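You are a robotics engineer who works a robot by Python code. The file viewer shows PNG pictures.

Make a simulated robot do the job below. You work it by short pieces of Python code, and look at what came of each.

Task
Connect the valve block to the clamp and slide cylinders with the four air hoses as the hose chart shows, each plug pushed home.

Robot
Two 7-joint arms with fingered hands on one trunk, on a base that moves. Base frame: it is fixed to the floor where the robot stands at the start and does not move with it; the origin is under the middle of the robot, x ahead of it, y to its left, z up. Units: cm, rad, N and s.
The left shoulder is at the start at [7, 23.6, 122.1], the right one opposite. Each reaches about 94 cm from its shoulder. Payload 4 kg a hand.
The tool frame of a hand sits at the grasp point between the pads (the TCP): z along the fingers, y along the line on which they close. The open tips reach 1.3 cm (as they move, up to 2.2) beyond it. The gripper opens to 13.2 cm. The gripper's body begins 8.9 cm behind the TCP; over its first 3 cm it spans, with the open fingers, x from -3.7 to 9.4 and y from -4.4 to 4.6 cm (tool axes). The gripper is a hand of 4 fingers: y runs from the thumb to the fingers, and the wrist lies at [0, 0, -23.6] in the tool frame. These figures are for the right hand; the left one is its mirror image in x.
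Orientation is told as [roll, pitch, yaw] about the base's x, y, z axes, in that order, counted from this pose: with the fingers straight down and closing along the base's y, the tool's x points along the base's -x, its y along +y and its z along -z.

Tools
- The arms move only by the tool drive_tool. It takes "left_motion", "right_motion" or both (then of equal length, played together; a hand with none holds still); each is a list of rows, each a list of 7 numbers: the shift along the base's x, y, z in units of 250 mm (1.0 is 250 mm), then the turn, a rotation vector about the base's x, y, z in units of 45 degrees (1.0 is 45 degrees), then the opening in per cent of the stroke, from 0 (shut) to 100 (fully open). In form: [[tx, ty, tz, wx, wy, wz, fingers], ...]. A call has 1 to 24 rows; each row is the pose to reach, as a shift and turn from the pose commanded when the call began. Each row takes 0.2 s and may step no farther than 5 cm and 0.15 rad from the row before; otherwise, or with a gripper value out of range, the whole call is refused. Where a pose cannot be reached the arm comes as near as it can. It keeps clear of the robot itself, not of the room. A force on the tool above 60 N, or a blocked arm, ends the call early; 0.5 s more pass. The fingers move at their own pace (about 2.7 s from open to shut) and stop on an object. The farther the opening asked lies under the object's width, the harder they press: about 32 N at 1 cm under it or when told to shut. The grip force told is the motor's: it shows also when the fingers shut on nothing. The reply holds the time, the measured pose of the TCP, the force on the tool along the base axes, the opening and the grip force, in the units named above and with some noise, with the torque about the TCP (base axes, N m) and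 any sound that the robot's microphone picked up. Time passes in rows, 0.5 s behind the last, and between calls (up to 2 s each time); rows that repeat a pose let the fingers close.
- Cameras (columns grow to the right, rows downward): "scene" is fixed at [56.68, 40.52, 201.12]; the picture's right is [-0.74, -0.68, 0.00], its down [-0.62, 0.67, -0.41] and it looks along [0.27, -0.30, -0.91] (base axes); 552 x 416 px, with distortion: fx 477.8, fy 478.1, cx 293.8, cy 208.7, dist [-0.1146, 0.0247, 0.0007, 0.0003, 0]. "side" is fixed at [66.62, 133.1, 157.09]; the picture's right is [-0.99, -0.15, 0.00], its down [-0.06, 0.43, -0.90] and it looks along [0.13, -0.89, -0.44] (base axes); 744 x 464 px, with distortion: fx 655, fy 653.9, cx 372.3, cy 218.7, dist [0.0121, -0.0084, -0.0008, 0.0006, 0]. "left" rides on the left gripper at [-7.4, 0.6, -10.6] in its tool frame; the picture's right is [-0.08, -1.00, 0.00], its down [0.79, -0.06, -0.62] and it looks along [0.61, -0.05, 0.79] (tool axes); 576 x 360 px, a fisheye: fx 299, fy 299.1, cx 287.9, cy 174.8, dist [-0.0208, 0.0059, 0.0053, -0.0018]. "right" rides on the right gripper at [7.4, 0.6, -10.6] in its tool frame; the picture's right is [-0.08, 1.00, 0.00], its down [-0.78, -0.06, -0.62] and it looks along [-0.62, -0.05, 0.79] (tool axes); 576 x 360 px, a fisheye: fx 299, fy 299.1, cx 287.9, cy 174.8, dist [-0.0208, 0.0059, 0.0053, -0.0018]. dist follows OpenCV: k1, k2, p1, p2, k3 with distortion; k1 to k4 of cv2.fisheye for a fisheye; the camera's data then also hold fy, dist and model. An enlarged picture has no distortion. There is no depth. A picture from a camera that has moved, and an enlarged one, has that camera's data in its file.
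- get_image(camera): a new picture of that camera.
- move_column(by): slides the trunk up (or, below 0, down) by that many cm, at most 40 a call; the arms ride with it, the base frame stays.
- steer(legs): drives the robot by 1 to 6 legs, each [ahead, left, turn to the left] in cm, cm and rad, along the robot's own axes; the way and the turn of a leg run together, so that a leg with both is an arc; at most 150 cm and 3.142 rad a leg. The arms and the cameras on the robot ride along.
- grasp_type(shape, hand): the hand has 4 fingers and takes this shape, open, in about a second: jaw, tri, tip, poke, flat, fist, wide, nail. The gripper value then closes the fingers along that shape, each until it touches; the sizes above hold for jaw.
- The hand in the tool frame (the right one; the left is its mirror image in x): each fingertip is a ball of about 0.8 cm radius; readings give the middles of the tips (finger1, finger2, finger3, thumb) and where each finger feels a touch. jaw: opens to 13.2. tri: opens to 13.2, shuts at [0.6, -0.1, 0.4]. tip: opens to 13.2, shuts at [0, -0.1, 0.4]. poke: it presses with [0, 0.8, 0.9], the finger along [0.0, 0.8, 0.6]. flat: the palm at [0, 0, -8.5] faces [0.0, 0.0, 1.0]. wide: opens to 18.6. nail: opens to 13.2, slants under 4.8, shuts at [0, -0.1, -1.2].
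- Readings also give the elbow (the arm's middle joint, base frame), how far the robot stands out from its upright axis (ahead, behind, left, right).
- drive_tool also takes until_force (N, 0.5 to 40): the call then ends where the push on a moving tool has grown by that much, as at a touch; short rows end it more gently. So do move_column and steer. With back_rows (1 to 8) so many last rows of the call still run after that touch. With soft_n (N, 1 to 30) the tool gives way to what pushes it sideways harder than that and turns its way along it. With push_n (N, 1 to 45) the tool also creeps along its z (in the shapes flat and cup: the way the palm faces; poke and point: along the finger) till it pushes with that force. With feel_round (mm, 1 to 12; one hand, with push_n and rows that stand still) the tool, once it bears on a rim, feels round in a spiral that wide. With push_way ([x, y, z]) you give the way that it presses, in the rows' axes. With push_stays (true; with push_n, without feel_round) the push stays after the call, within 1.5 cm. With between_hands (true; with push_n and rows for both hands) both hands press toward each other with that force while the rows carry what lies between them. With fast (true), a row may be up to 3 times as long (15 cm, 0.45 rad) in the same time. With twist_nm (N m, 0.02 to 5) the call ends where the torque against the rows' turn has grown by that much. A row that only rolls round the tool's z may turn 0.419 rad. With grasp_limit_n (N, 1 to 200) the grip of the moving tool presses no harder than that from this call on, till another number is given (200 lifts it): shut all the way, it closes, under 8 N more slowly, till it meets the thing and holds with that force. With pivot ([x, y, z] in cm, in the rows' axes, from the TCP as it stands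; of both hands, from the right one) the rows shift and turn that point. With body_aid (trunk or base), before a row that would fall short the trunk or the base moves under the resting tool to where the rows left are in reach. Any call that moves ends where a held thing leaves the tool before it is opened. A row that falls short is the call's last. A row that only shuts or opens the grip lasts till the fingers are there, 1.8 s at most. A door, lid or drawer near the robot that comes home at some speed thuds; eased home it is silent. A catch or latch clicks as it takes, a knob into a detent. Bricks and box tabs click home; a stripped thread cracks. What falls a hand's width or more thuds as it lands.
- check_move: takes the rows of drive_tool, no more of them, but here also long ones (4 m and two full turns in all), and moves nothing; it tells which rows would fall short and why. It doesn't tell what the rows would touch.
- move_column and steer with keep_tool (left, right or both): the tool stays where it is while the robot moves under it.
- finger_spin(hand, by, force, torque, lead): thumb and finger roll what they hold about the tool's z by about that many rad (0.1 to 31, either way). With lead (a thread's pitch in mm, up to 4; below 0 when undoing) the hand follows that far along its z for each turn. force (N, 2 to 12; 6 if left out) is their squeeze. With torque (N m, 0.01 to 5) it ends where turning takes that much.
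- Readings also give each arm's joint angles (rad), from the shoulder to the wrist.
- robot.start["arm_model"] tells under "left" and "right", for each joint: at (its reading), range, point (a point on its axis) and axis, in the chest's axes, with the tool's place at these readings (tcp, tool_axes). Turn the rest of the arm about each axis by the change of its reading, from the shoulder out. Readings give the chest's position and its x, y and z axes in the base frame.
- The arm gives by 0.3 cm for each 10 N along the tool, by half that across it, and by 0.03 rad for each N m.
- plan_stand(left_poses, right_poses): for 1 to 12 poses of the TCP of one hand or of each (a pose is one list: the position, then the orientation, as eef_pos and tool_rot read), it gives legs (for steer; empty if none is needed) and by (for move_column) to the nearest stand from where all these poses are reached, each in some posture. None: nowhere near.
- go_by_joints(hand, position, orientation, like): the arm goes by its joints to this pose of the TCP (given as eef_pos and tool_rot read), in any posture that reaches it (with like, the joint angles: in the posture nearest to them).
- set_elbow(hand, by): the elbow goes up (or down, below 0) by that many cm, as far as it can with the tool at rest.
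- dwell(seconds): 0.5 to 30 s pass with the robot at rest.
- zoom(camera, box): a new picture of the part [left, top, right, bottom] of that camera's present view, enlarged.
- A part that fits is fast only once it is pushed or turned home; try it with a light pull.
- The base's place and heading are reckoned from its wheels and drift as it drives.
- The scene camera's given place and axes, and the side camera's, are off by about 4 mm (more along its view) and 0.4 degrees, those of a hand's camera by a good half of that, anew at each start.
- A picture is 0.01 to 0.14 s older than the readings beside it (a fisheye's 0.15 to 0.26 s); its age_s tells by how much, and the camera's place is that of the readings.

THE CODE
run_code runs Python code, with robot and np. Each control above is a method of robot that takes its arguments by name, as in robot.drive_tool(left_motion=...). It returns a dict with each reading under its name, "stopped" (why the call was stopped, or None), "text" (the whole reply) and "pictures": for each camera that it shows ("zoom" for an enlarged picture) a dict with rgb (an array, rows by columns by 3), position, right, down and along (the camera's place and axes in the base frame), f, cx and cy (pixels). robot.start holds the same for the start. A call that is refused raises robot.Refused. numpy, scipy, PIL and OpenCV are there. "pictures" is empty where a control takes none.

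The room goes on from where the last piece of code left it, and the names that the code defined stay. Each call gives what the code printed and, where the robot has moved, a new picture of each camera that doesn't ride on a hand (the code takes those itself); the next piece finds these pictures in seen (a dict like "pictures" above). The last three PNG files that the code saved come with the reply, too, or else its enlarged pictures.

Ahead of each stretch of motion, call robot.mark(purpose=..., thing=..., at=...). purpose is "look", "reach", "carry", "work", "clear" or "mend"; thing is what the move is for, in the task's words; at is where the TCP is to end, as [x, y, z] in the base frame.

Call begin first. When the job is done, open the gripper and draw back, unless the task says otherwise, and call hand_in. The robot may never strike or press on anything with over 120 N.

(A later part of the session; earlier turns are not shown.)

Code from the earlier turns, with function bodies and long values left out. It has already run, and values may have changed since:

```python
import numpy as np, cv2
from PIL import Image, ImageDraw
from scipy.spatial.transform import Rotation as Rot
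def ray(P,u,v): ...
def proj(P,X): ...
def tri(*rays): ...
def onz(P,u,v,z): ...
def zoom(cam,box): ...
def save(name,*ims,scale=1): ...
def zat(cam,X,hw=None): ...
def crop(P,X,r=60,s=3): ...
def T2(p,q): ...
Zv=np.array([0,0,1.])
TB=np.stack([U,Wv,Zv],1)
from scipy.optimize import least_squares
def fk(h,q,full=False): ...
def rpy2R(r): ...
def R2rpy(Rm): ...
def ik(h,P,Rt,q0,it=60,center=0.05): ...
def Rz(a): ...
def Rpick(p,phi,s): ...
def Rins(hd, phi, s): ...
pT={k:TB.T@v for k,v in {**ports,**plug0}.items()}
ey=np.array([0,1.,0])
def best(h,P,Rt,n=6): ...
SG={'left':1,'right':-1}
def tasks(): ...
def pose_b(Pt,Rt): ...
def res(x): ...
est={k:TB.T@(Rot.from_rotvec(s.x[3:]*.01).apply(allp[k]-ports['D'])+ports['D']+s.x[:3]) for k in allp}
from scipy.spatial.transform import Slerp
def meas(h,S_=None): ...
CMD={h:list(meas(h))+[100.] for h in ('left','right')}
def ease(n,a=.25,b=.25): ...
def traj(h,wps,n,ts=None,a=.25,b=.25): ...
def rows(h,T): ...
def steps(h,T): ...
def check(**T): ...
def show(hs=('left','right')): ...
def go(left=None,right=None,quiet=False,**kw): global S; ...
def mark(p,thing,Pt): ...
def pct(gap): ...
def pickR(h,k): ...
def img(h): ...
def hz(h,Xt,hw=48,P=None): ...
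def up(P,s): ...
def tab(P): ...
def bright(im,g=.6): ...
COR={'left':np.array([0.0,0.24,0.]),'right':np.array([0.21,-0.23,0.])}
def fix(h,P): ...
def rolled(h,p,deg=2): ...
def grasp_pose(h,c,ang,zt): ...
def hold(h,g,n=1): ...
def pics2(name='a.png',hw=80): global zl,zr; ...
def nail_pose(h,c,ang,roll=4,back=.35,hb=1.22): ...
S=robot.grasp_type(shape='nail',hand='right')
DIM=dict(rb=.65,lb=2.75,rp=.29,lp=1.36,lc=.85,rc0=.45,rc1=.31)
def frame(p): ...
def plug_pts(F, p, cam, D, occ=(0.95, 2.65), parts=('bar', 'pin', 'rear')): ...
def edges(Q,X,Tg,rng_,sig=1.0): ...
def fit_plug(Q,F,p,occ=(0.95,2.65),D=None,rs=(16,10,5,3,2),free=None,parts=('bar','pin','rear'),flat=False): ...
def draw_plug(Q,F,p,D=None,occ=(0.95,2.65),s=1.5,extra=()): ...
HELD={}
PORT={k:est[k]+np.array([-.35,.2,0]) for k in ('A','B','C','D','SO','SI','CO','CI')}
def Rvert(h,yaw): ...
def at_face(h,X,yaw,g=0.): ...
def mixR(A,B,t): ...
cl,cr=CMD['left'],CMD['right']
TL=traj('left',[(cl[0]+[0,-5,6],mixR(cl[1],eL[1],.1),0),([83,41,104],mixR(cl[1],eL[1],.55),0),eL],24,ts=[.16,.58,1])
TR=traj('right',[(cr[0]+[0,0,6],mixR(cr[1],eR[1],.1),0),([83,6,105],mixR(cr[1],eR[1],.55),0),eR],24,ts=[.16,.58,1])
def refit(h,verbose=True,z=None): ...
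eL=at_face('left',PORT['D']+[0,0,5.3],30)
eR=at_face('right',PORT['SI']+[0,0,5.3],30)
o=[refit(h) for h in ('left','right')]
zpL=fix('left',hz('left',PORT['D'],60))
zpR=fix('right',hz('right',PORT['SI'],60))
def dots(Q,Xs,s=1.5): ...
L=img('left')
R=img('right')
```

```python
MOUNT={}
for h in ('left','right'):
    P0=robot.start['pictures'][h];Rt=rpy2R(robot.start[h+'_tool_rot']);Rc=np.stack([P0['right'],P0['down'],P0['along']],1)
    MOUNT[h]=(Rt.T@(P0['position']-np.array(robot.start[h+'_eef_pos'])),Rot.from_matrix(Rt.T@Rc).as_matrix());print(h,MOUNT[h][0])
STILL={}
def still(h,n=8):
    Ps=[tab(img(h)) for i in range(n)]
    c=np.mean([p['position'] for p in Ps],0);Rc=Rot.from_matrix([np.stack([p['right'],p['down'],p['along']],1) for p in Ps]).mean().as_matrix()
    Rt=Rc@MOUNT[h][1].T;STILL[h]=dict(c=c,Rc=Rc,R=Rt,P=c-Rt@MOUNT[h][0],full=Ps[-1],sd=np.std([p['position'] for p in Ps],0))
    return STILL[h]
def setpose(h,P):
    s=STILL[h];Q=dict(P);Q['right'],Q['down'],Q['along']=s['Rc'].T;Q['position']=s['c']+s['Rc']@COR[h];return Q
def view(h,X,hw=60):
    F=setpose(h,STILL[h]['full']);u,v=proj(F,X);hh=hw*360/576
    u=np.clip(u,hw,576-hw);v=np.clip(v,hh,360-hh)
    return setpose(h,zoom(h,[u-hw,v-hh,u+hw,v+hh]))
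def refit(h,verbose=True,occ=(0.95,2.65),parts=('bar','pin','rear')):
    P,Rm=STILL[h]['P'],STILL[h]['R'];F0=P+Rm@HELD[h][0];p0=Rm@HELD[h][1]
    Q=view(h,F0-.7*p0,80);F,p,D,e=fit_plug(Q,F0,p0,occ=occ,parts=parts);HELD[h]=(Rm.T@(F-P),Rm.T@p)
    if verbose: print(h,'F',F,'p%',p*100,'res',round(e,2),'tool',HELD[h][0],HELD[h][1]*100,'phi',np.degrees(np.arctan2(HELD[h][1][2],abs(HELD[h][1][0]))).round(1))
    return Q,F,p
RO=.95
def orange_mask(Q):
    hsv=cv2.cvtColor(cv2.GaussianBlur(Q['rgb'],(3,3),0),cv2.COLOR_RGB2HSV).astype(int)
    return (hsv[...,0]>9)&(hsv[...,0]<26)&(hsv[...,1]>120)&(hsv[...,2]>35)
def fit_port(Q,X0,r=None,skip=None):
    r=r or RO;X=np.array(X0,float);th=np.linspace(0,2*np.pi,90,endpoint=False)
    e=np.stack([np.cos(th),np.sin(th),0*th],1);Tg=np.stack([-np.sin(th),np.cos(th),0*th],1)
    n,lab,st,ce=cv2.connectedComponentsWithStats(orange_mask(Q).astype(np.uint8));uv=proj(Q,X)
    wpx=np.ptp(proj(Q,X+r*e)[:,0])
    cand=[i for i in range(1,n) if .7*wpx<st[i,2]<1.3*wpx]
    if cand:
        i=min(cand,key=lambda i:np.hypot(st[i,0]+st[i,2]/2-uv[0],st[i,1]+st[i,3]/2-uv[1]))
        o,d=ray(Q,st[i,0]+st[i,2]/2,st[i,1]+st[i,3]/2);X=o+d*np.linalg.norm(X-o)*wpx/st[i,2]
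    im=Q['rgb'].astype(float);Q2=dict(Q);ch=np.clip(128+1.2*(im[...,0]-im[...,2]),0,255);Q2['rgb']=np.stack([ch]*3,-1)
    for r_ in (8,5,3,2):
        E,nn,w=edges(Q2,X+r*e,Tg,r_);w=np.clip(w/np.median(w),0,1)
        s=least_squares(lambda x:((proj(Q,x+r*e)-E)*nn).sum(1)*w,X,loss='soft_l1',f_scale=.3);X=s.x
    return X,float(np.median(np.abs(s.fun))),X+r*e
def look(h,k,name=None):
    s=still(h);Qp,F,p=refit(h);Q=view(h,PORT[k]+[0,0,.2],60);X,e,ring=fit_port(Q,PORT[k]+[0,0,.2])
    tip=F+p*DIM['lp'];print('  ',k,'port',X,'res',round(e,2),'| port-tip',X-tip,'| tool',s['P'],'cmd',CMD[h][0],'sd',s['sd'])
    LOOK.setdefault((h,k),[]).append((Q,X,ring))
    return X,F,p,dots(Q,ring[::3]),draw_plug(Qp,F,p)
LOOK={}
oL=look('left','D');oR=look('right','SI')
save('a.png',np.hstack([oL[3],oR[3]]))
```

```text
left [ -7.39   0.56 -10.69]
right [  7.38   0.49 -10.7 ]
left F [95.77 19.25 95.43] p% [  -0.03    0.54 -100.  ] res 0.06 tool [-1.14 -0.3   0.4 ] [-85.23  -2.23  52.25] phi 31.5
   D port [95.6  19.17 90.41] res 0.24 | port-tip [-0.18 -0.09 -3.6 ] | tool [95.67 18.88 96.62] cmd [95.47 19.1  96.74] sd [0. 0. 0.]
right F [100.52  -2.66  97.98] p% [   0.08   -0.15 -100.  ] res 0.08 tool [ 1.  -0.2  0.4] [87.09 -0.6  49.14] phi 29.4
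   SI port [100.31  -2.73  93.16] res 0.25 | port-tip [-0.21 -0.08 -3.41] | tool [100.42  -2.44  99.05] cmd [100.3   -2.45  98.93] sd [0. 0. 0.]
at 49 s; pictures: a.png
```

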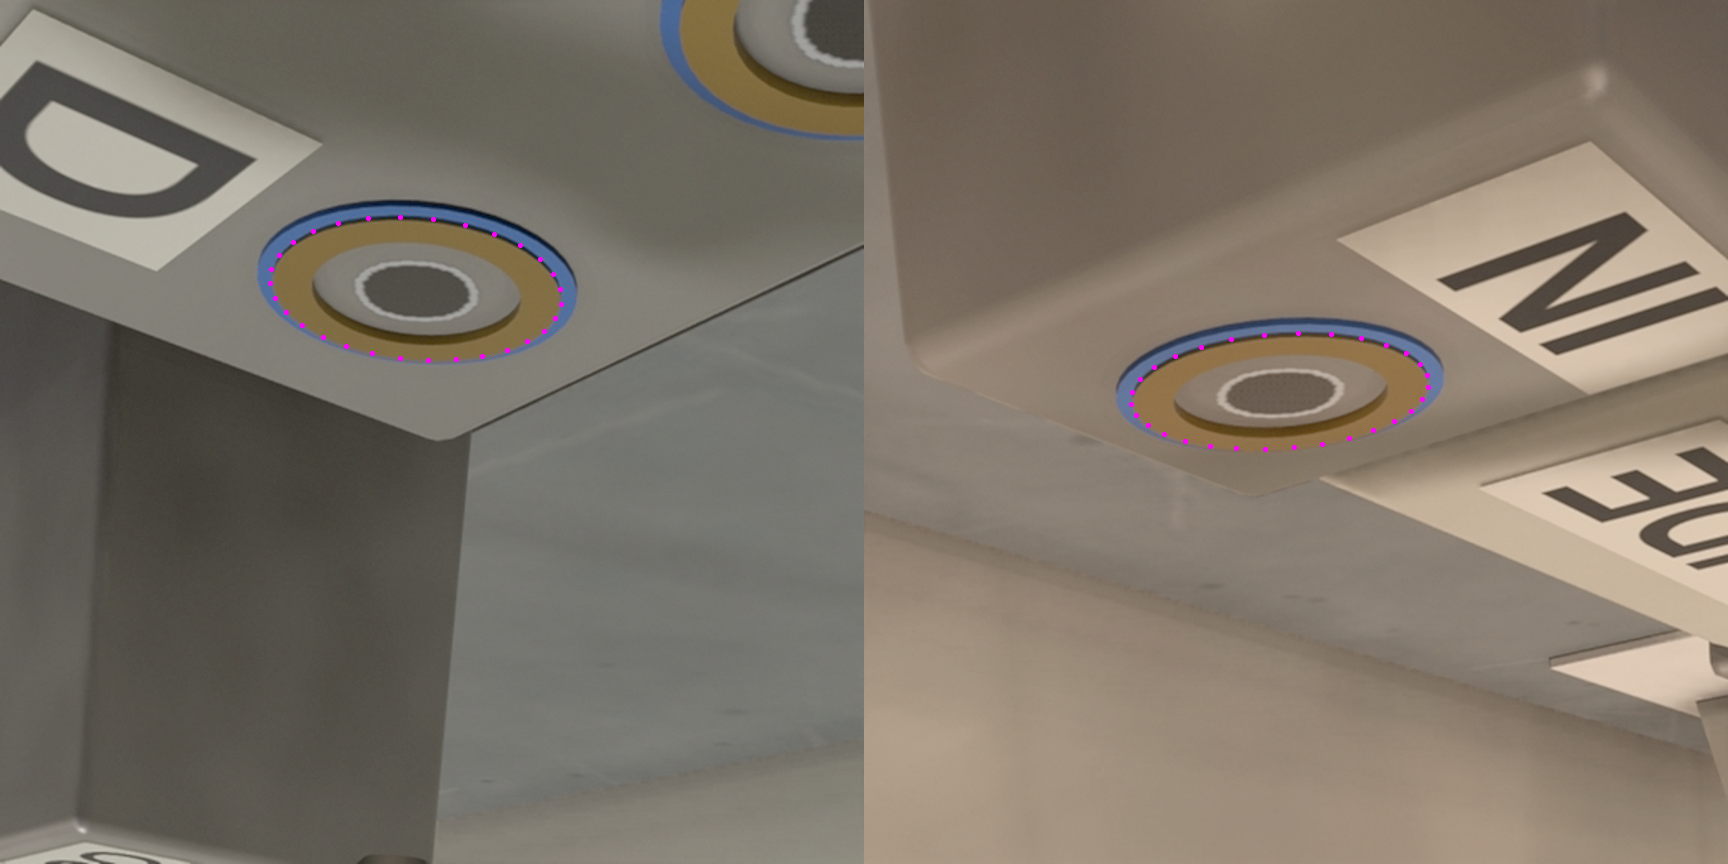

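```python
def corr(h,X,F,p,gap,level=True):
    # commanded pose that puts the pin tip 'gap' above X, plumb
    s=STILL[h];dR=np.eye(3)
    if level:
        ax=np.cross(p,-Zv);dR=Rot.from_rotvec(ax).as_matrix()
    tip=F+p*DIM['lp'];Pn=X+[0,0,gap]+dR@(s['P']-tip)
    return [CMD[h][0]+(Pn-s['P']),dR@CMD[h][1],CMD[h][2]]
eL=corr('left',*oL[:3],.6);eR=corr('right',*oR[:3],.6)
mark('carry','yellow hose',eL[0])
go(traj('left',[eL],4),traj('right',[eR],4))
oL=look('left','D');oR=look('right','SI')
for key in LOOK:
    print(key,tri(*[(Q['position'],(X-Q['position'])/np.linalg.norm(X-Q['position'])) for Q,X,_ in LOOK[key]]))
def cross(h,o,other):
    X,F,p=o[:3];Q=view(other,F,48);return dots(Q,[X,F+p*DIM['lp']])
save('a.png',np.hstack([oL[3],oR[3]]))
save('b.png',np.hstack([cross('left',oL,'right'),cross('right',oR,'left')]))
FIXOFF=np.array([.25,-.1,.7])
def fz(cam,Xt,hw=None): return tab(zat(cam,TB@(np.array(Xt)+FIXOFF),hw))
a1=fz('side',PORT['D']+[0,0,1]);a2=fz('scene',PORT['D']+[0,0,1]);a3=fz('scene',PORT['SI']+[0,0,1])
save('c.png',np.hstack([bright(a1['rgb'][20:437,100:640]),bright(a2['rgb'][:417]),bright(a3['rgb'][:417])]))
```

```text
t 49.8 stopped: None | chest z 122.61
left P [95.32 18.98 93.7 ] dP [ 0.03 -0.05 -0.04] dR [0.61 0.12 0.29] F [ 0.87 -0.46 -1.2 ] T [0.01 0.02 0.02] gap 0.48 grip 6.6
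   tips [[-2.37, 7.67, 0.36], [-0.02, 1.04, -1.09], [2.35, 7.68, 0.36], [-0.08, -1.47, -1.13]] q [1.491, 0.541, -1.841, 1.503, -0.239, 0.035, -0.056]
right P [100.19  -2.58  96.19] dP [ 0.09 -0.05  0.06] dR [-0.1  -0.2  -0.12] F [-0.88  0.15 -0.3 ] T [0.02 0.01 0.  ] gap 0.55 grip 6.7
   tips [[2.32, 7.76, 0.46], [0.05, 1.0, -0.98], [-2.39, 7.73, 0.47], [-0.03, -1.5, -1.16]] q [1.548, 0.89, -1.909, 1.162, -0.237, 0.707, -0.295]
  >> left_touch: [-, [-0.03, 0.39, -0.52], -, [0.07, -0.78, -0.62]]
  >> right_touch: [-, [-0.04, 0.41, -0.46], -, [-0.02, -0.87, -0.67]]
  >> left joints allow a turn about the tool's z of: [3.316, -4.189]
  >> right joints allow a turn about the tool's z of: [4.363, -3.142]
left F [95.61 19.26 92.45] p% [  0.22   2.72 -99.96] res 0.29 tool [-1.17 -0.31  0.36] [-86.07  -3.62  50.79] phi 30.5
   D port [95.65 19.2  90.47] res 0.39 | port-tip [ 0.04 -0.1  -0.57] | tool [95.53 18.84 93.65] cmd [95.29 19.03 93.74] sd [0. 0. 0.]
right F [100.2   -2.71  95.15] p% [   0.54    0.17 -100.  ] res 0.09 tool [ 0.99 -0.21  0.42] [86.91 -0.62 49.46] phi 29.6
   SI port [100.13  -2.81  93.09] res 0.51 | port-tip [-0.08 -0.1  -0.64] | tool [100.09  -2.5   96.22] cmd [100.1   -2.53  96.13] sd [0. 0. 0.]
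('left', 'D') (array([95.47, 19.41, 90.53]), [0.03, 0.03])
('right', 'SI') (array([100.5 ,  -2.36,  93.01]), [0.05, 0.05])
at 50 s; pictures: scene, side, a.png, b.png, c.png
```

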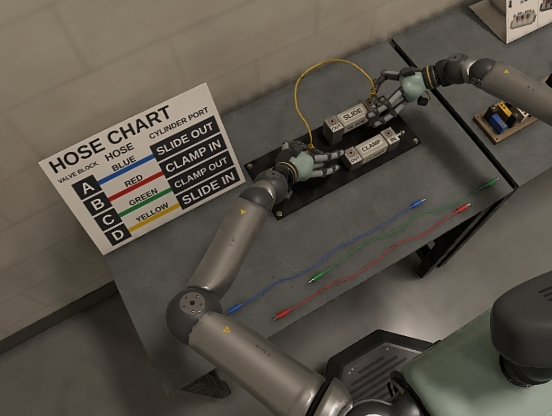

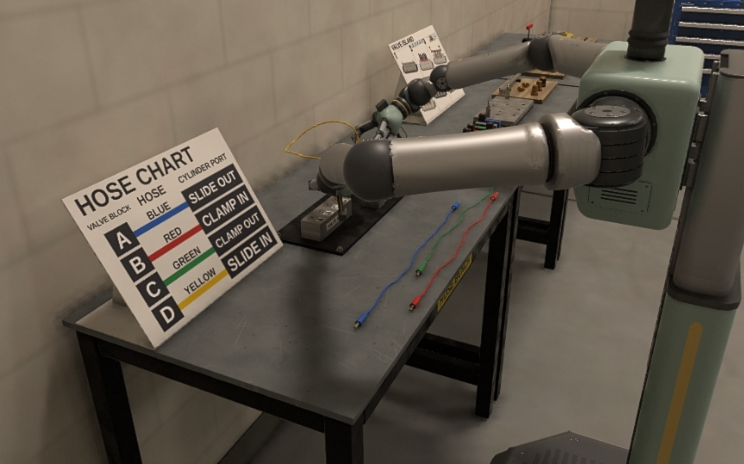

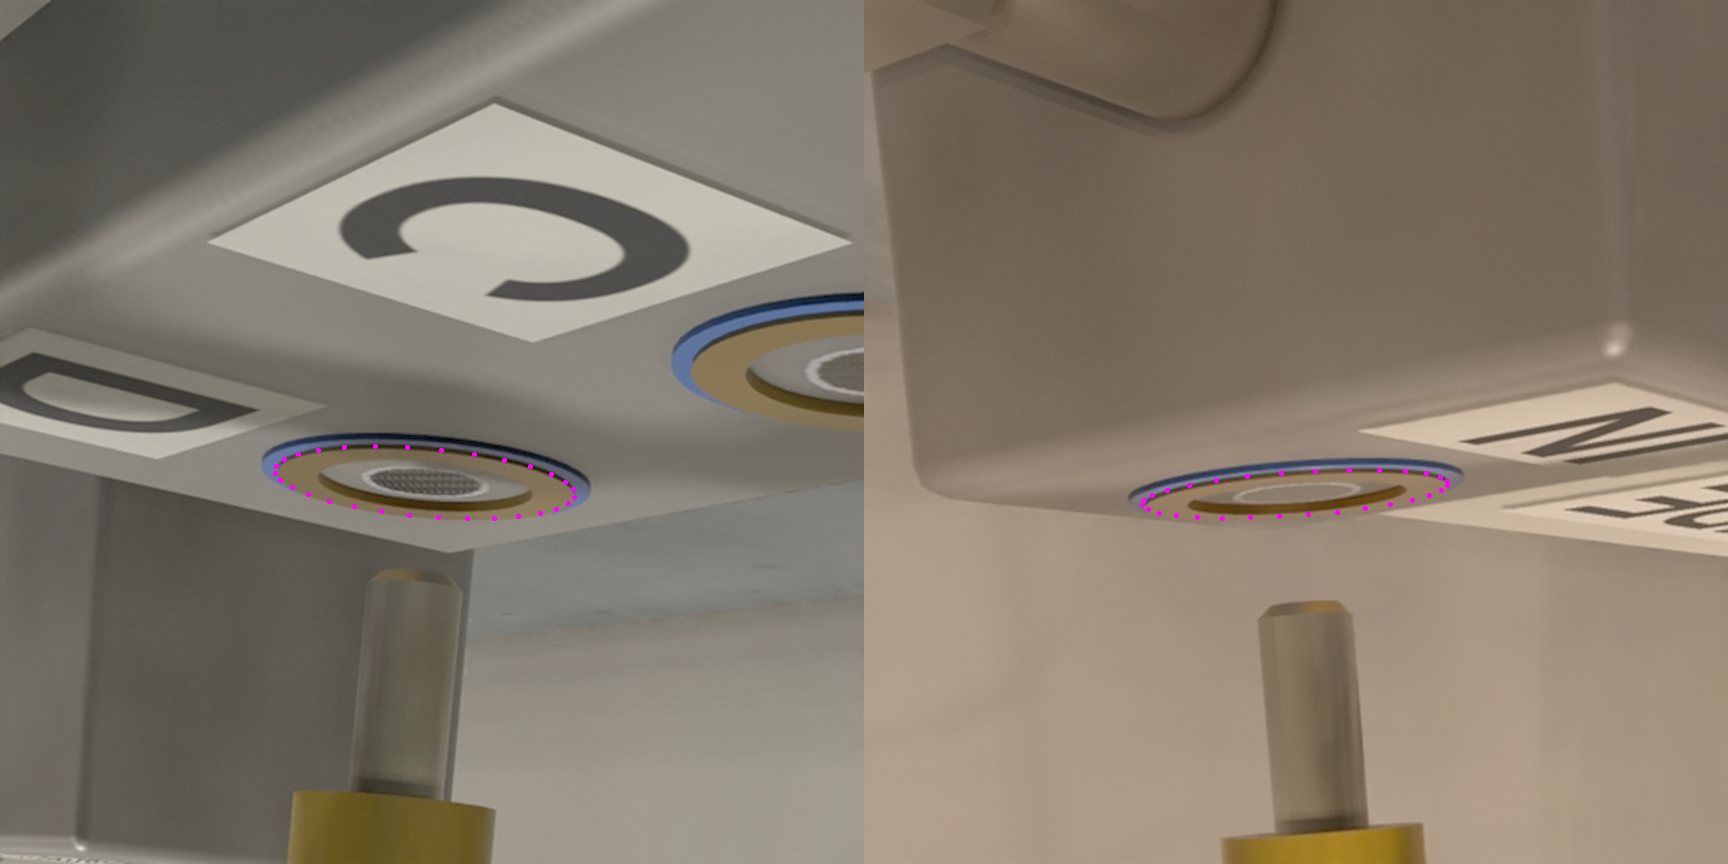

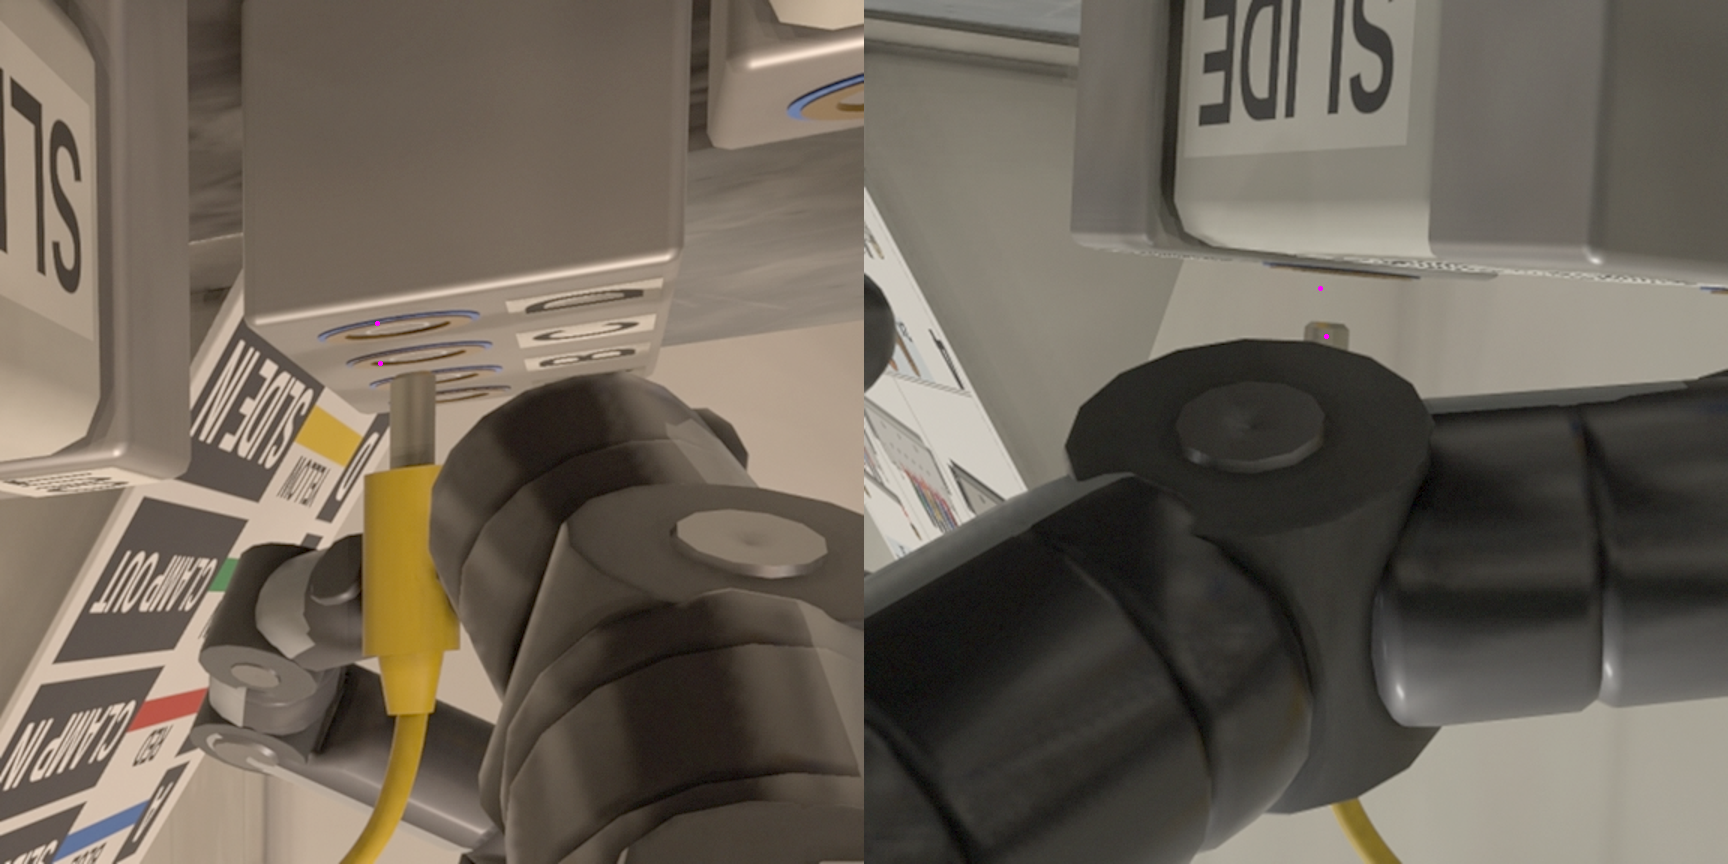

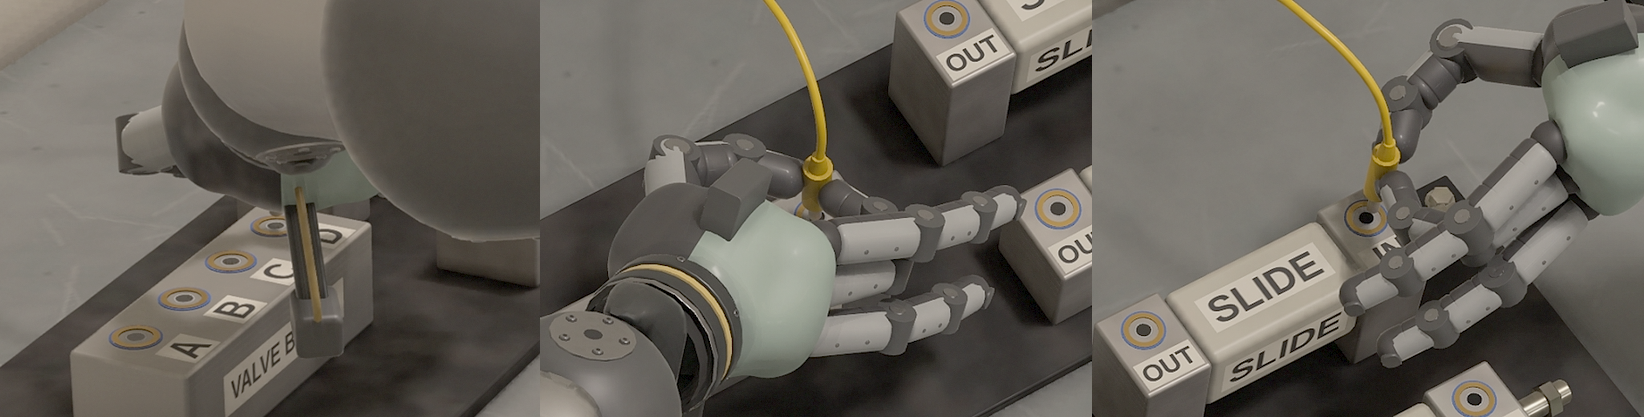

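```python
Qx=view('right',oL[1],48);X,F,p=oL[:3]
sh=np.array([-.42,0,.12])
Fx,px,_,e=fit_plug(Qx,F+sh,p,occ=(0.0,1.7),rs=(6,4,2,2));print('plug',Fx,px*100,e,'dist',np.linalg.norm(Fx-Qx['position']))
Xx,e,ring=fit_port(Qx,X+np.array([-.28,0,.05]));print('ring',Xx,e,np.linalg.norm(Xx-Qx['position']))
im=draw_plug(Qx,Fx,px,occ=(0,1.7),s=3,extra=list(ring[::3]))
save('a.png',im[500:1500,500:1100])
QL=LOOK[('left','D')][-1][0]
def rr(Q,X): return Q['position'],(X-Q['position'])/np.linalg.norm(X-Q['position'])
Pp,e1=tri(rr(QL,X),rr(Qx,Xx));Pt,e2=tri(rr(QL,F+p*1.42),rr(Qx,Fx+px*1.42));print(Pp,e1,Pt,e2,Pp-Pt)
for Q,Xo,_ in LOOK[('left','D')]:
    Xc,e,_=fit_port(view('left',PORT['C'],60),PORT['C']+[0,0,.3]) if Q is QL else (None,0,0)
print('C',Xc,'spacing',np.linalg.norm(Xc-X))
```

```text
plug [95.24 19.95 92.6 ] [  0.53   4.37 -99.9 ] 0.0946634848416377 dist 33.355816942139484
ring [96.8  37.74 88.07] 0.40762051929200704 51.58795454188869
[95.43 19.49 90.52] [0.03, 0.03] [95.23 19.86 91.17] [0.02, 0.02] [ 0.2  -0.37 -0.66]
C [95.6  23.03 90.48] spacing 3.8310578069974475
at 50 s; pictures: a.png
```

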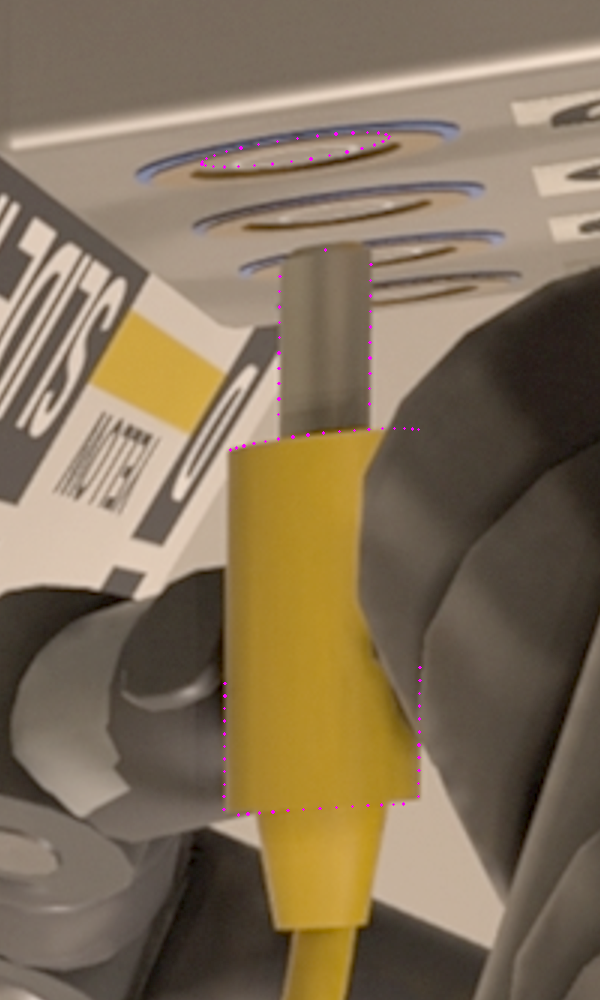

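```python
RO=.973
def plumb(cam,k,s=5,r=55):
    Q=fz(cam,PORT[k]+[0,0,2]);X0=pT[k].copy()
    Qc=crop(Q,X0+[0,0,2.2],r,s);im=Image.fromarray(bright(Qc['rgb']));d=ImageDraw.Draw(im)
    X0=X0+PCOR.get(k,0)
    for hgt in np.arange(0,6.1,1):
        u,v=proj(Qc,X0+[0,0,hgt]);d.ellipse([u-2,v-2,u+2,v+2],fill=(255,0,255))
    th=np.linspace(0,2*np.pi,24)
    for u,v in proj(Qc,X0+1.05*np.stack([np.cos(th),np.sin(th),0*th],1)): d.ellipse([u-1,v-1,u+1,v+1],fill=(0,255,0))
    return np.array(im),Qc
PCOR={}
i1,Q1=plumb('scene','SI',7,60);i2,Q2=plumb('scene','D',7,60)
save('a.png',np.hstack([i1,i2]));print(Q1['f']/((pT['SI']-Q1['position'])@Q1['along']),'px/cm')
oL=look('left','D');oR=look('right','SI')
```

```text
149.33078594424757 px/cm
left F [95.6  19.28 92.45] p% [  0.59   3.91 -99.92] res 0.27 tool [-1.19 -0.32  0.34] [-86.45  -4.56  50.06] phi 30.1
   D port [95.82 18.95 90.4 ] res 0.39 | port-tip [ 0.21 -0.38 -0.63] | tool [95.53 18.84 93.65] cmd [95.29 19.03 93.74] sd [0. 0. 0.]
right F [100.2   -2.71  95.15] p% [   0.45    0.07 -100.  ] res 0.09 tool [ 0.99 -0.21  0.41] [86.98 -0.59 49.34] phi 29.6
   SI port [100.31  -2.55  93.05] res 0.54 | port-tip [ 0.1   0.16 -0.68] | tool [100.09  -2.5   96.22] cmd [100.1   -2.53  96.13] sd [0. 0. 0.]
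at 50 s; pictures: a.png
```

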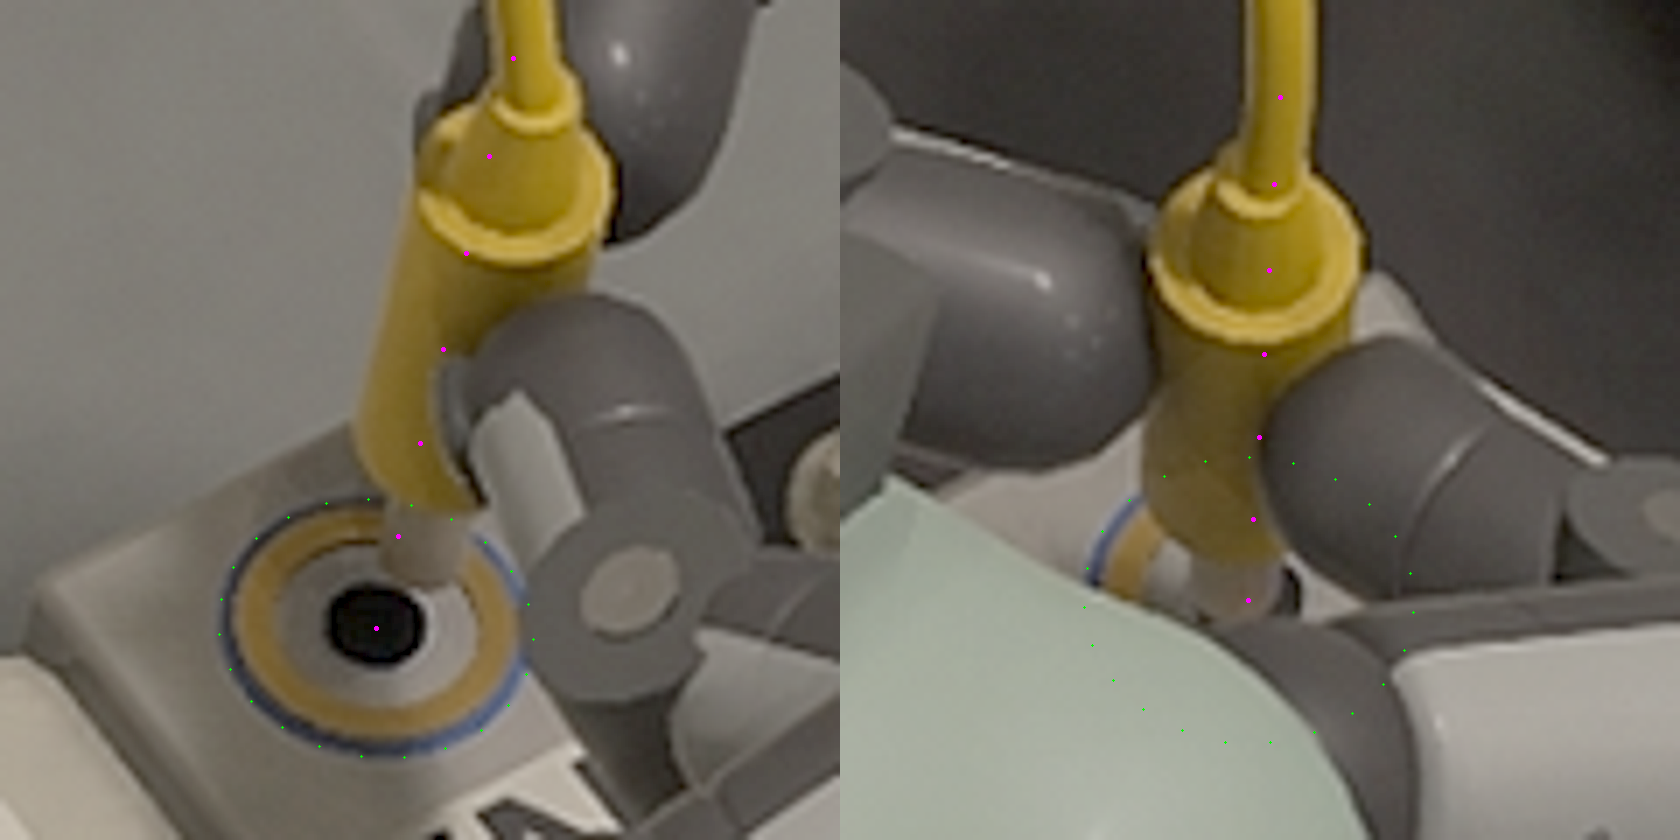

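```python
eL=[CMD['left'][0]+[.19,-.33,-.35],CMD['left'][1],0.];eR=[CMD['right'][0]+[.1,.16,-.3],CMD['right'][1],0.]
mark('work','yellow plug into valve block port D',eL[0]-[0,0,1.9])
go(traj('left',[eL],2),traj('right',[eR],2),quiet=True)
zP=eL[0][2]
go([[eL[0]-[0,0,d],eL[1],0.] for d in np.arange(.2,2.01,.2)],until_force=5)
print('went',zP-meas('left')[0][2])
def snap(h,k,hw=70):
    still(h,1);return bright(view(h,PORT[k]+[0,0,1.6],hw)['rgb'])
save('a.png',np.hstack([snap('left','D'),snap('right','SI')]),scale=1.5)
```

```text
t 53.0 stopped: stopped in row 8 (left hand): the force on the tool changed by as much as was asked; the commanded pose now lies on the row's line, as far along as the tool got | chest z 122.6
left P [95.51 18.67 92.37] dP [0. 0. 0.] dR [0. 0. 0.] F [ 0.56  0.9  -1.3 ] T [-0.04 -0.02 -0.03] gap 0.46 grip 13.5
   tips [[-2.34, 7.81, 0.42], [-0.01, 0.97, -1.03], [2.25, 7.76, 0.4], [-0.08, -1.47, -1.13]] q [1.463, 0.525, -1.84, 1.47, -0.223, 0.045, -0.068]
  >> left_touch: [-, [-0.13, 0.45, -0.52], -, [-0.11, -0.81, -0.56]]
  >> right_touch: [-, [0.2, 0.45, -0.46], -, [-0.06, -0.73, -0.67]]
  >> left joints allow a turn about the tool's z of: [3.316, -4.363]
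  >> stopped in row 8 (left hand): the force on the tool changed by as much as was asked; the commanded pose now lies on the row's line, as far along as the tool got
went 1.023062498567171
at 53 s; pictures: scene, side, a.png
```

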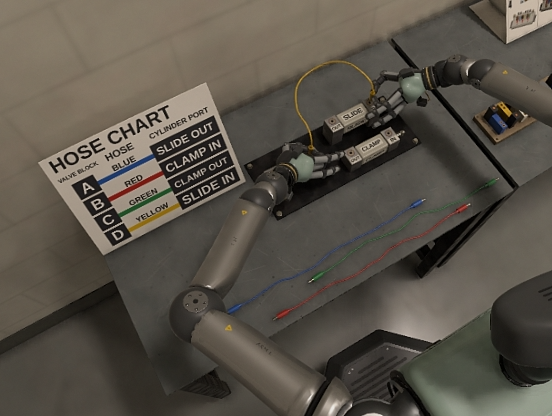

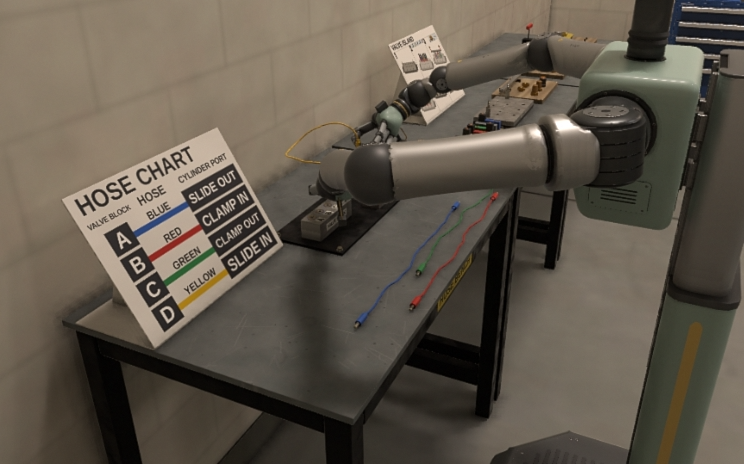

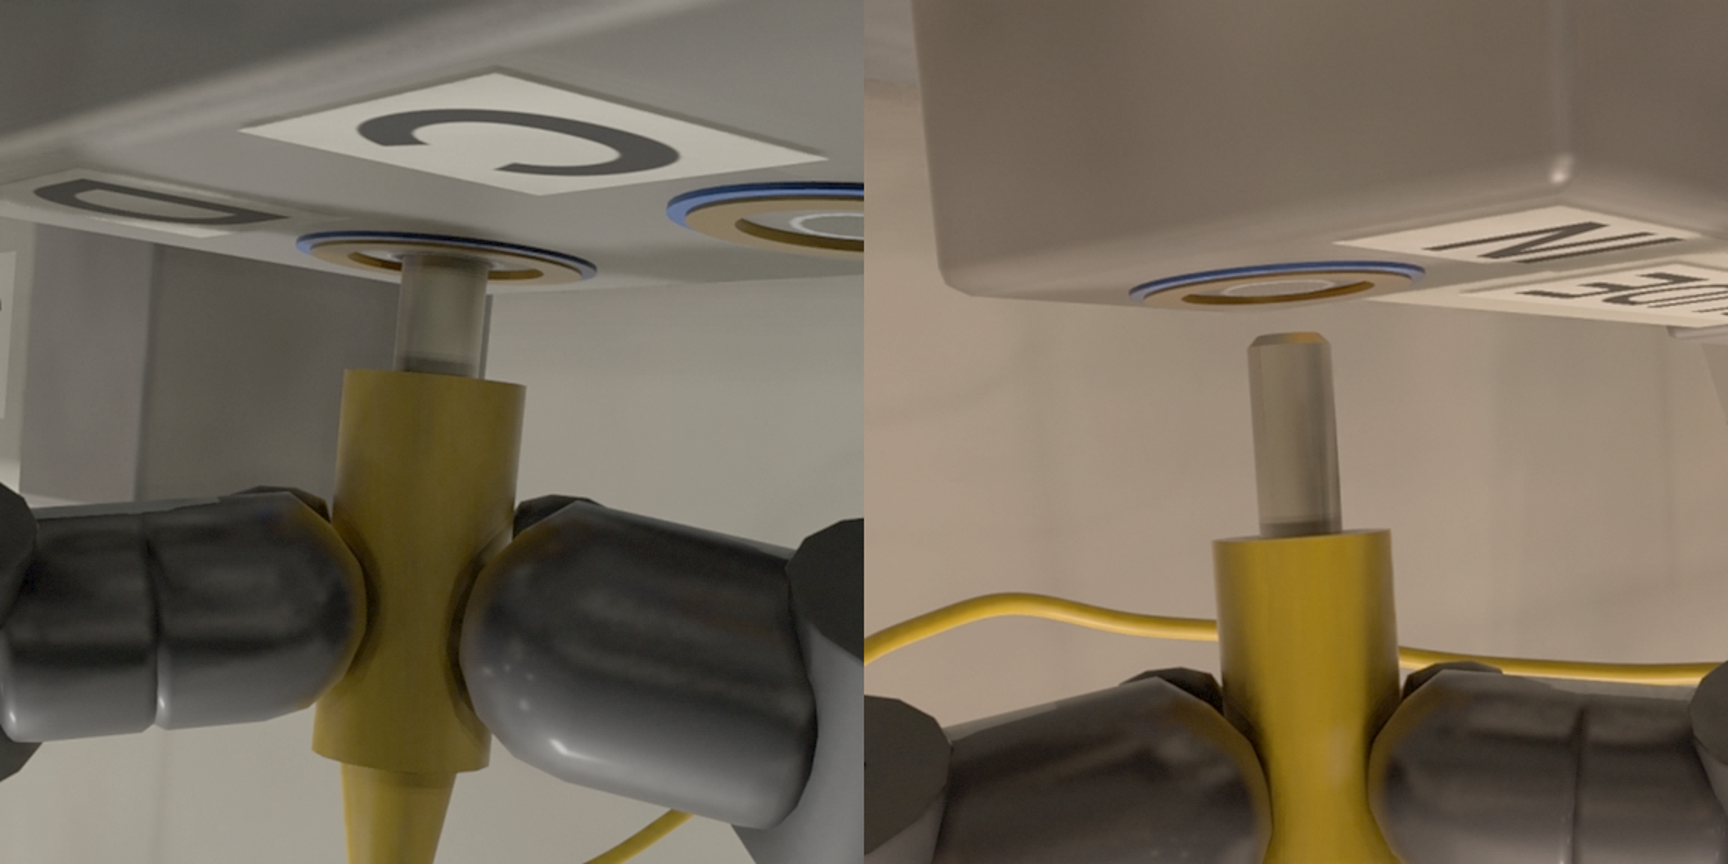

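```python
P=CMD['left'][0];Rm=CMD['left'][1]
go([[P-[0,0,d],Rm,0.] for d in np.arange(.15,1.36,.15)],until_force=20)
print('went',P[2]-meas('left')[0][2])
still('left',1);o=refit('left',parts=('bar','rear'))
save('a.png',np.hstack([snap('left','D'),snap('right','SI')]),scale=1.5)
```

```text
t 55.2 stopped: None | chest z 122.69
left P [95.69 18.74 91.65] dP [0.18 0.07 0.63] dR [-0.33 -0.33 -0.08] F [-1.15  0.69  7.9 ] T [ 0.02 -0.02 -0.02] gap 0.47 grip 14.7
   tips [[-2.3, 7.81, 0.35], [-0.01, 0.96, -1.04], [2.25, 7.76, 0.4], [-0.01, -1.33, -1.18]] q [1.442, 0.52, -1.84, 1.454, -0.204, 0.049, -0.084]
  >> left_touch: [-, [-0.13, 0.36, -0.38], -, [-0.17, -0.85, -0.48]]
  >> right_touch: [-, [0.15, 0.39, -0.54], -, [-0.02, -0.75, -0.71]]
  >> left joints allow a turn about the tool's z of: [3.316, -4.363]
went 0.7199999999999989
left F [95.93 18.81 90.27] p% [ -1.56   2.53 -99.96] res 0.1 tool [-1.19 -0.33  0.64] [-87.07  -2.73  49.11] phi 29.4
at 55 s; pictures: scene, side, a.png
```

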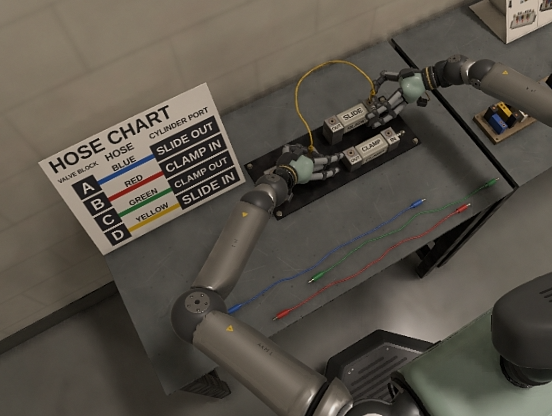

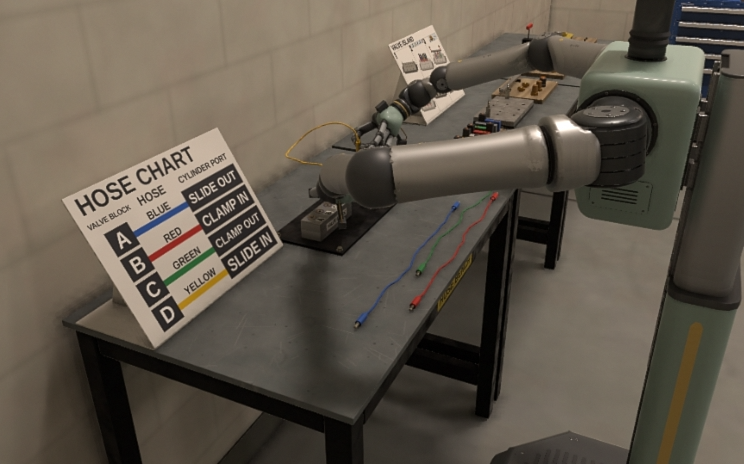

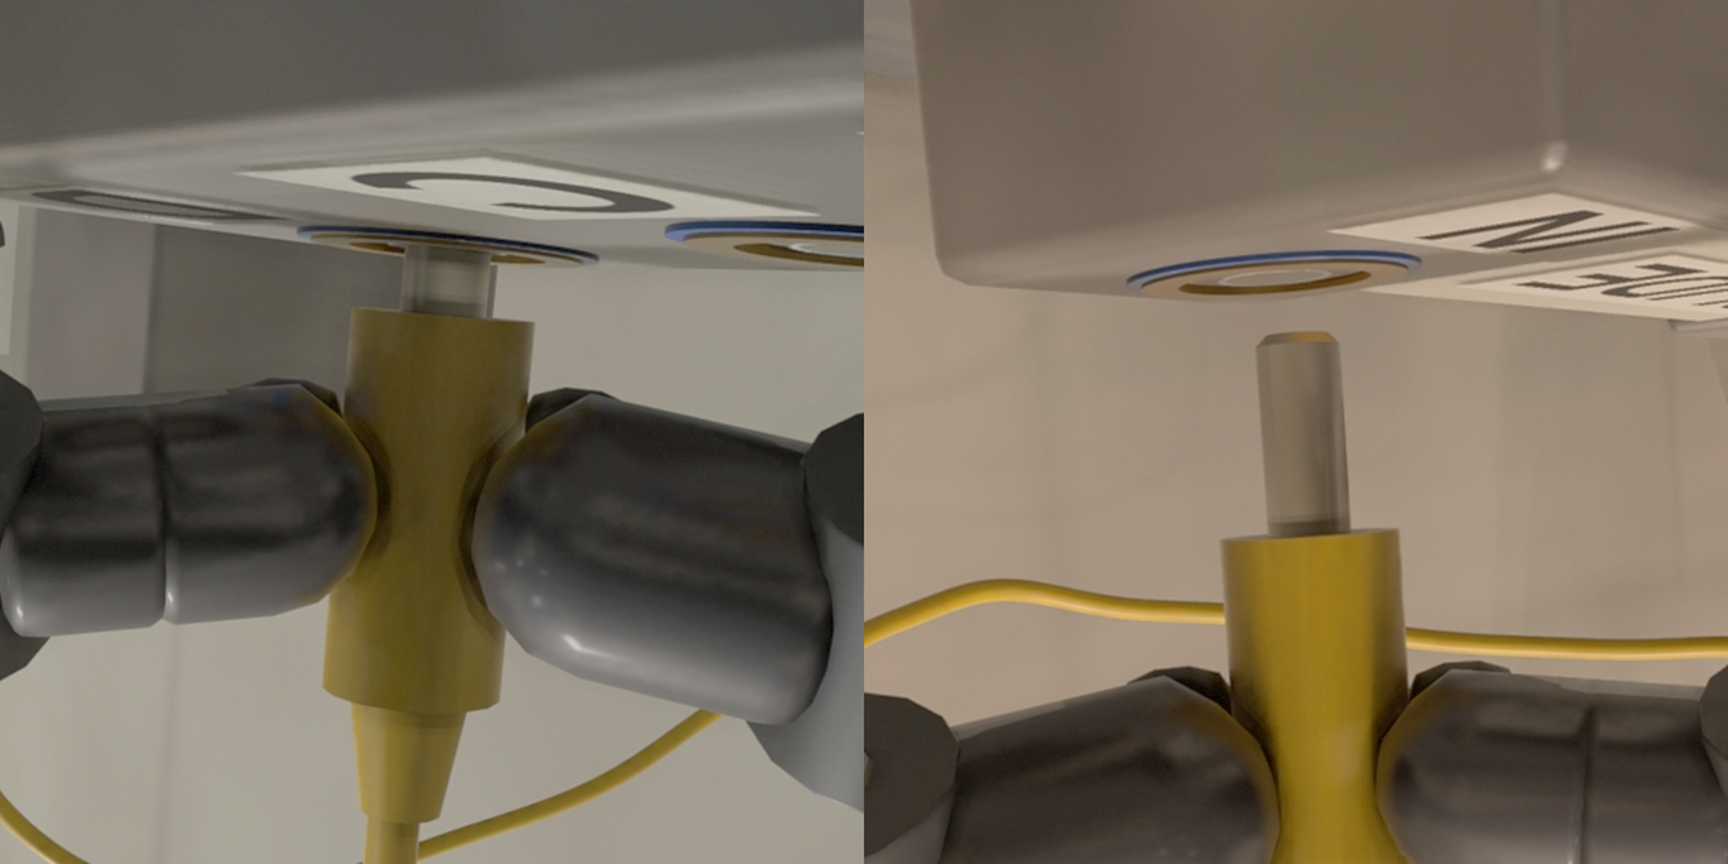

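```python
go(hold('left',0,2),grasp_limit_n=200)
P=CMD['left'][0];Rm=CMD['left'][1]
if S['left_gripper_force']>20:
    go([[P-[0,0,d],Rm,0.] for d in np.arange(.15,.76,.15)],until_force=14)
save('a.png',snap('left','D'),scale=1.5)
```

```text
t 55.9 stopped: None | chest z 122.69
left P [95.7  18.75 91.65] dP [0.19 0.08 0.63] dR [-0.33 -0.33 -0.08] F [-0.27  0.54  7.5 ] T [ 0.05 -0.   -0.02] gap 0.37 grip 31.7
   tips [[-2.3, 7.81, 0.35], [-0.01, 0.96, -1.04], [2.32, 7.82, 0.29], [-0.01, -1.33, -1.18]] q [1.442, 0.52, -1.84, 1.454, -0.204, 0.049, -0.084]
  >> left_mean force: [-0.44, 1.16, 7.86]
  >> left_touch: [-, [-0.1, 0.38, -0.36], -, [-0.06, -0.83, -0.46]]
  >> right_mean force: [0.32, -0.42, -0.44]
  >> right_touch: [-, [0.11, 0.36, -0.5], -, [-0.01, -0.76, -0.71]]
  >> left joints allow a turn about the tool's z of: [3.316, -4.363]
t 57.2 stopped: None | chest z 122.66
left P [95.57 18.81 91.17] dP [0.06 0.14 0.9 ] dR [-0.3  -0.27 -0.25] F [-2.59  1.61 12.9 ] T [ 0.04  0.   -0.03] gap 0.4 grip 32.3
   tips [[-2.3, 7.81, 0.35], [-0.01, 0.96, -1.04], [2.32, 7.82, 0.29], [-0.01, -1.33, -1.18]] q [1.431, 0.517, -1.841, 1.443, -0.195, 0.051, -0.093]
  >> left_touch: [-, [-0.05, 0.46, -0.36], -, [-0.08, -0.81, -0.39]]
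  >> right_touch: [-, [0.08, 0.41, -0.49], -, [-0.01, -0.87, -0.71]]
  >> left joints allow a turn about the tool's z of: [3.316, -4.363]
  >> heard: snap
at 57 s; pictures: scene, side, a.png
```

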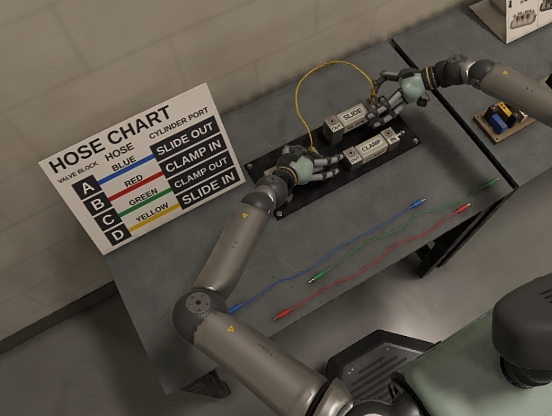

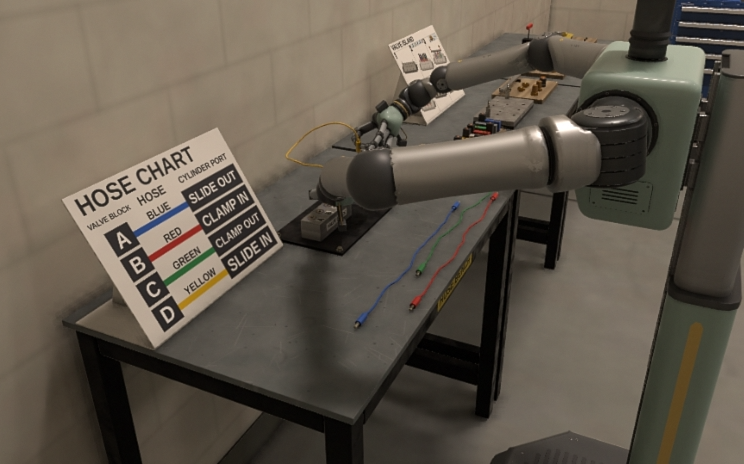

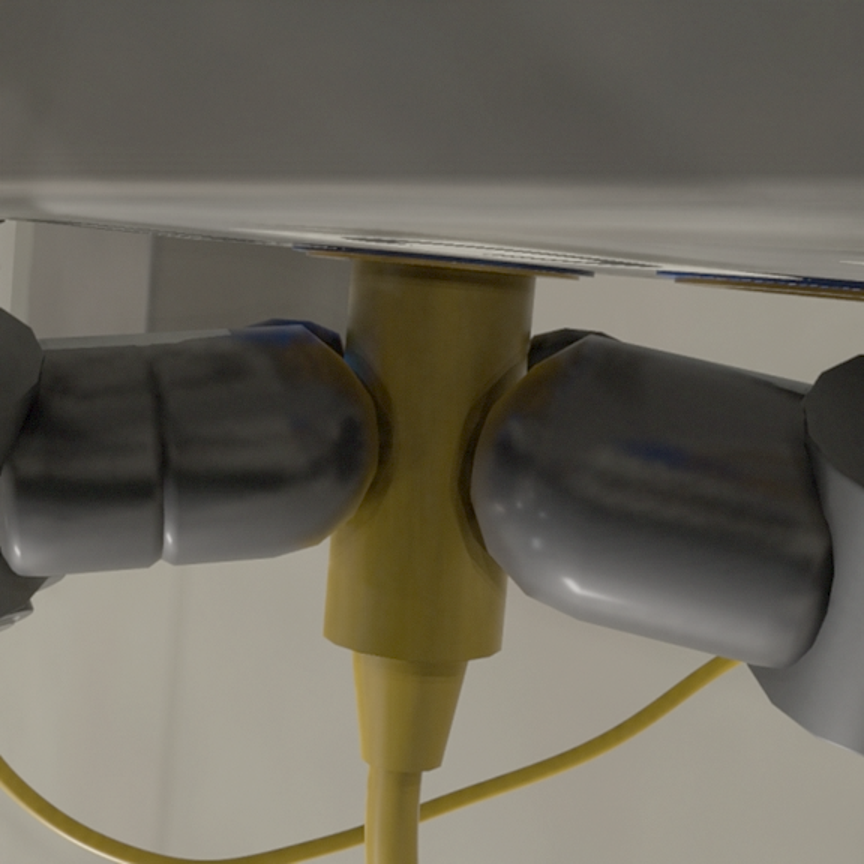

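```python
P=CMD['left'][0];Rm=CMD['left'][1]
go([[P+[0,0,d],Rm,0.] for d in (.5,.95,1.2,1.2)])
a_=snap('left','D')
oR=look('right','SI')
save('a.png',np.hstack([np.array(Image.fromarray(a_).resize((864,864))),oR[3]]))
```

```text
t 58.7 stopped: None | chest z 122.59
left P [95.58 18.85 91.25] dP [ 0.07  0.18 -0.22] dR [-0.    0.11 -0.26] F [-1.47  0.7  -7.5 ] T [ 0.01 -0.01 -0.02] gap 0.19 grip 32.6
   tips [[-2.24, 7.59, 0.41], [-0.01, 0.92, -1.02], [2.28, 7.59, 0.4], [-0.01, -1.33, -1.18]] q [1.44, 0.522, -1.836, 1.457, -0.215, 0.047, -0.087]
  >> left_touch: [-, [-0.07, 0.39, -0.33], -, [-0.16, -0.85, -0.37]]
  >> right_touch: [-, [0.05, 0.38, -0.53], -, [0.03, -0.83, -0.69]]
  >> left joints allow a turn about the tool's z of: [3.316, -4.363]
right F [100.25  -2.51  94.9 ] p% [  -0.71   -0.55 -100.  ] res 0.13 tool [ 1.   -0.2   0.39] [87.45  0.04 48.5 ] phi 29.0
   SI port [100.39  -2.29  93.11] res 0.49 | port-tip [ 0.14  0.22 -0.37] | tool [100.16  -2.27  95.97] cmd [100.2   -2.37  95.83] sd [0. 0. 0.]
at 59 s; pictures: scene, side, a.png
```

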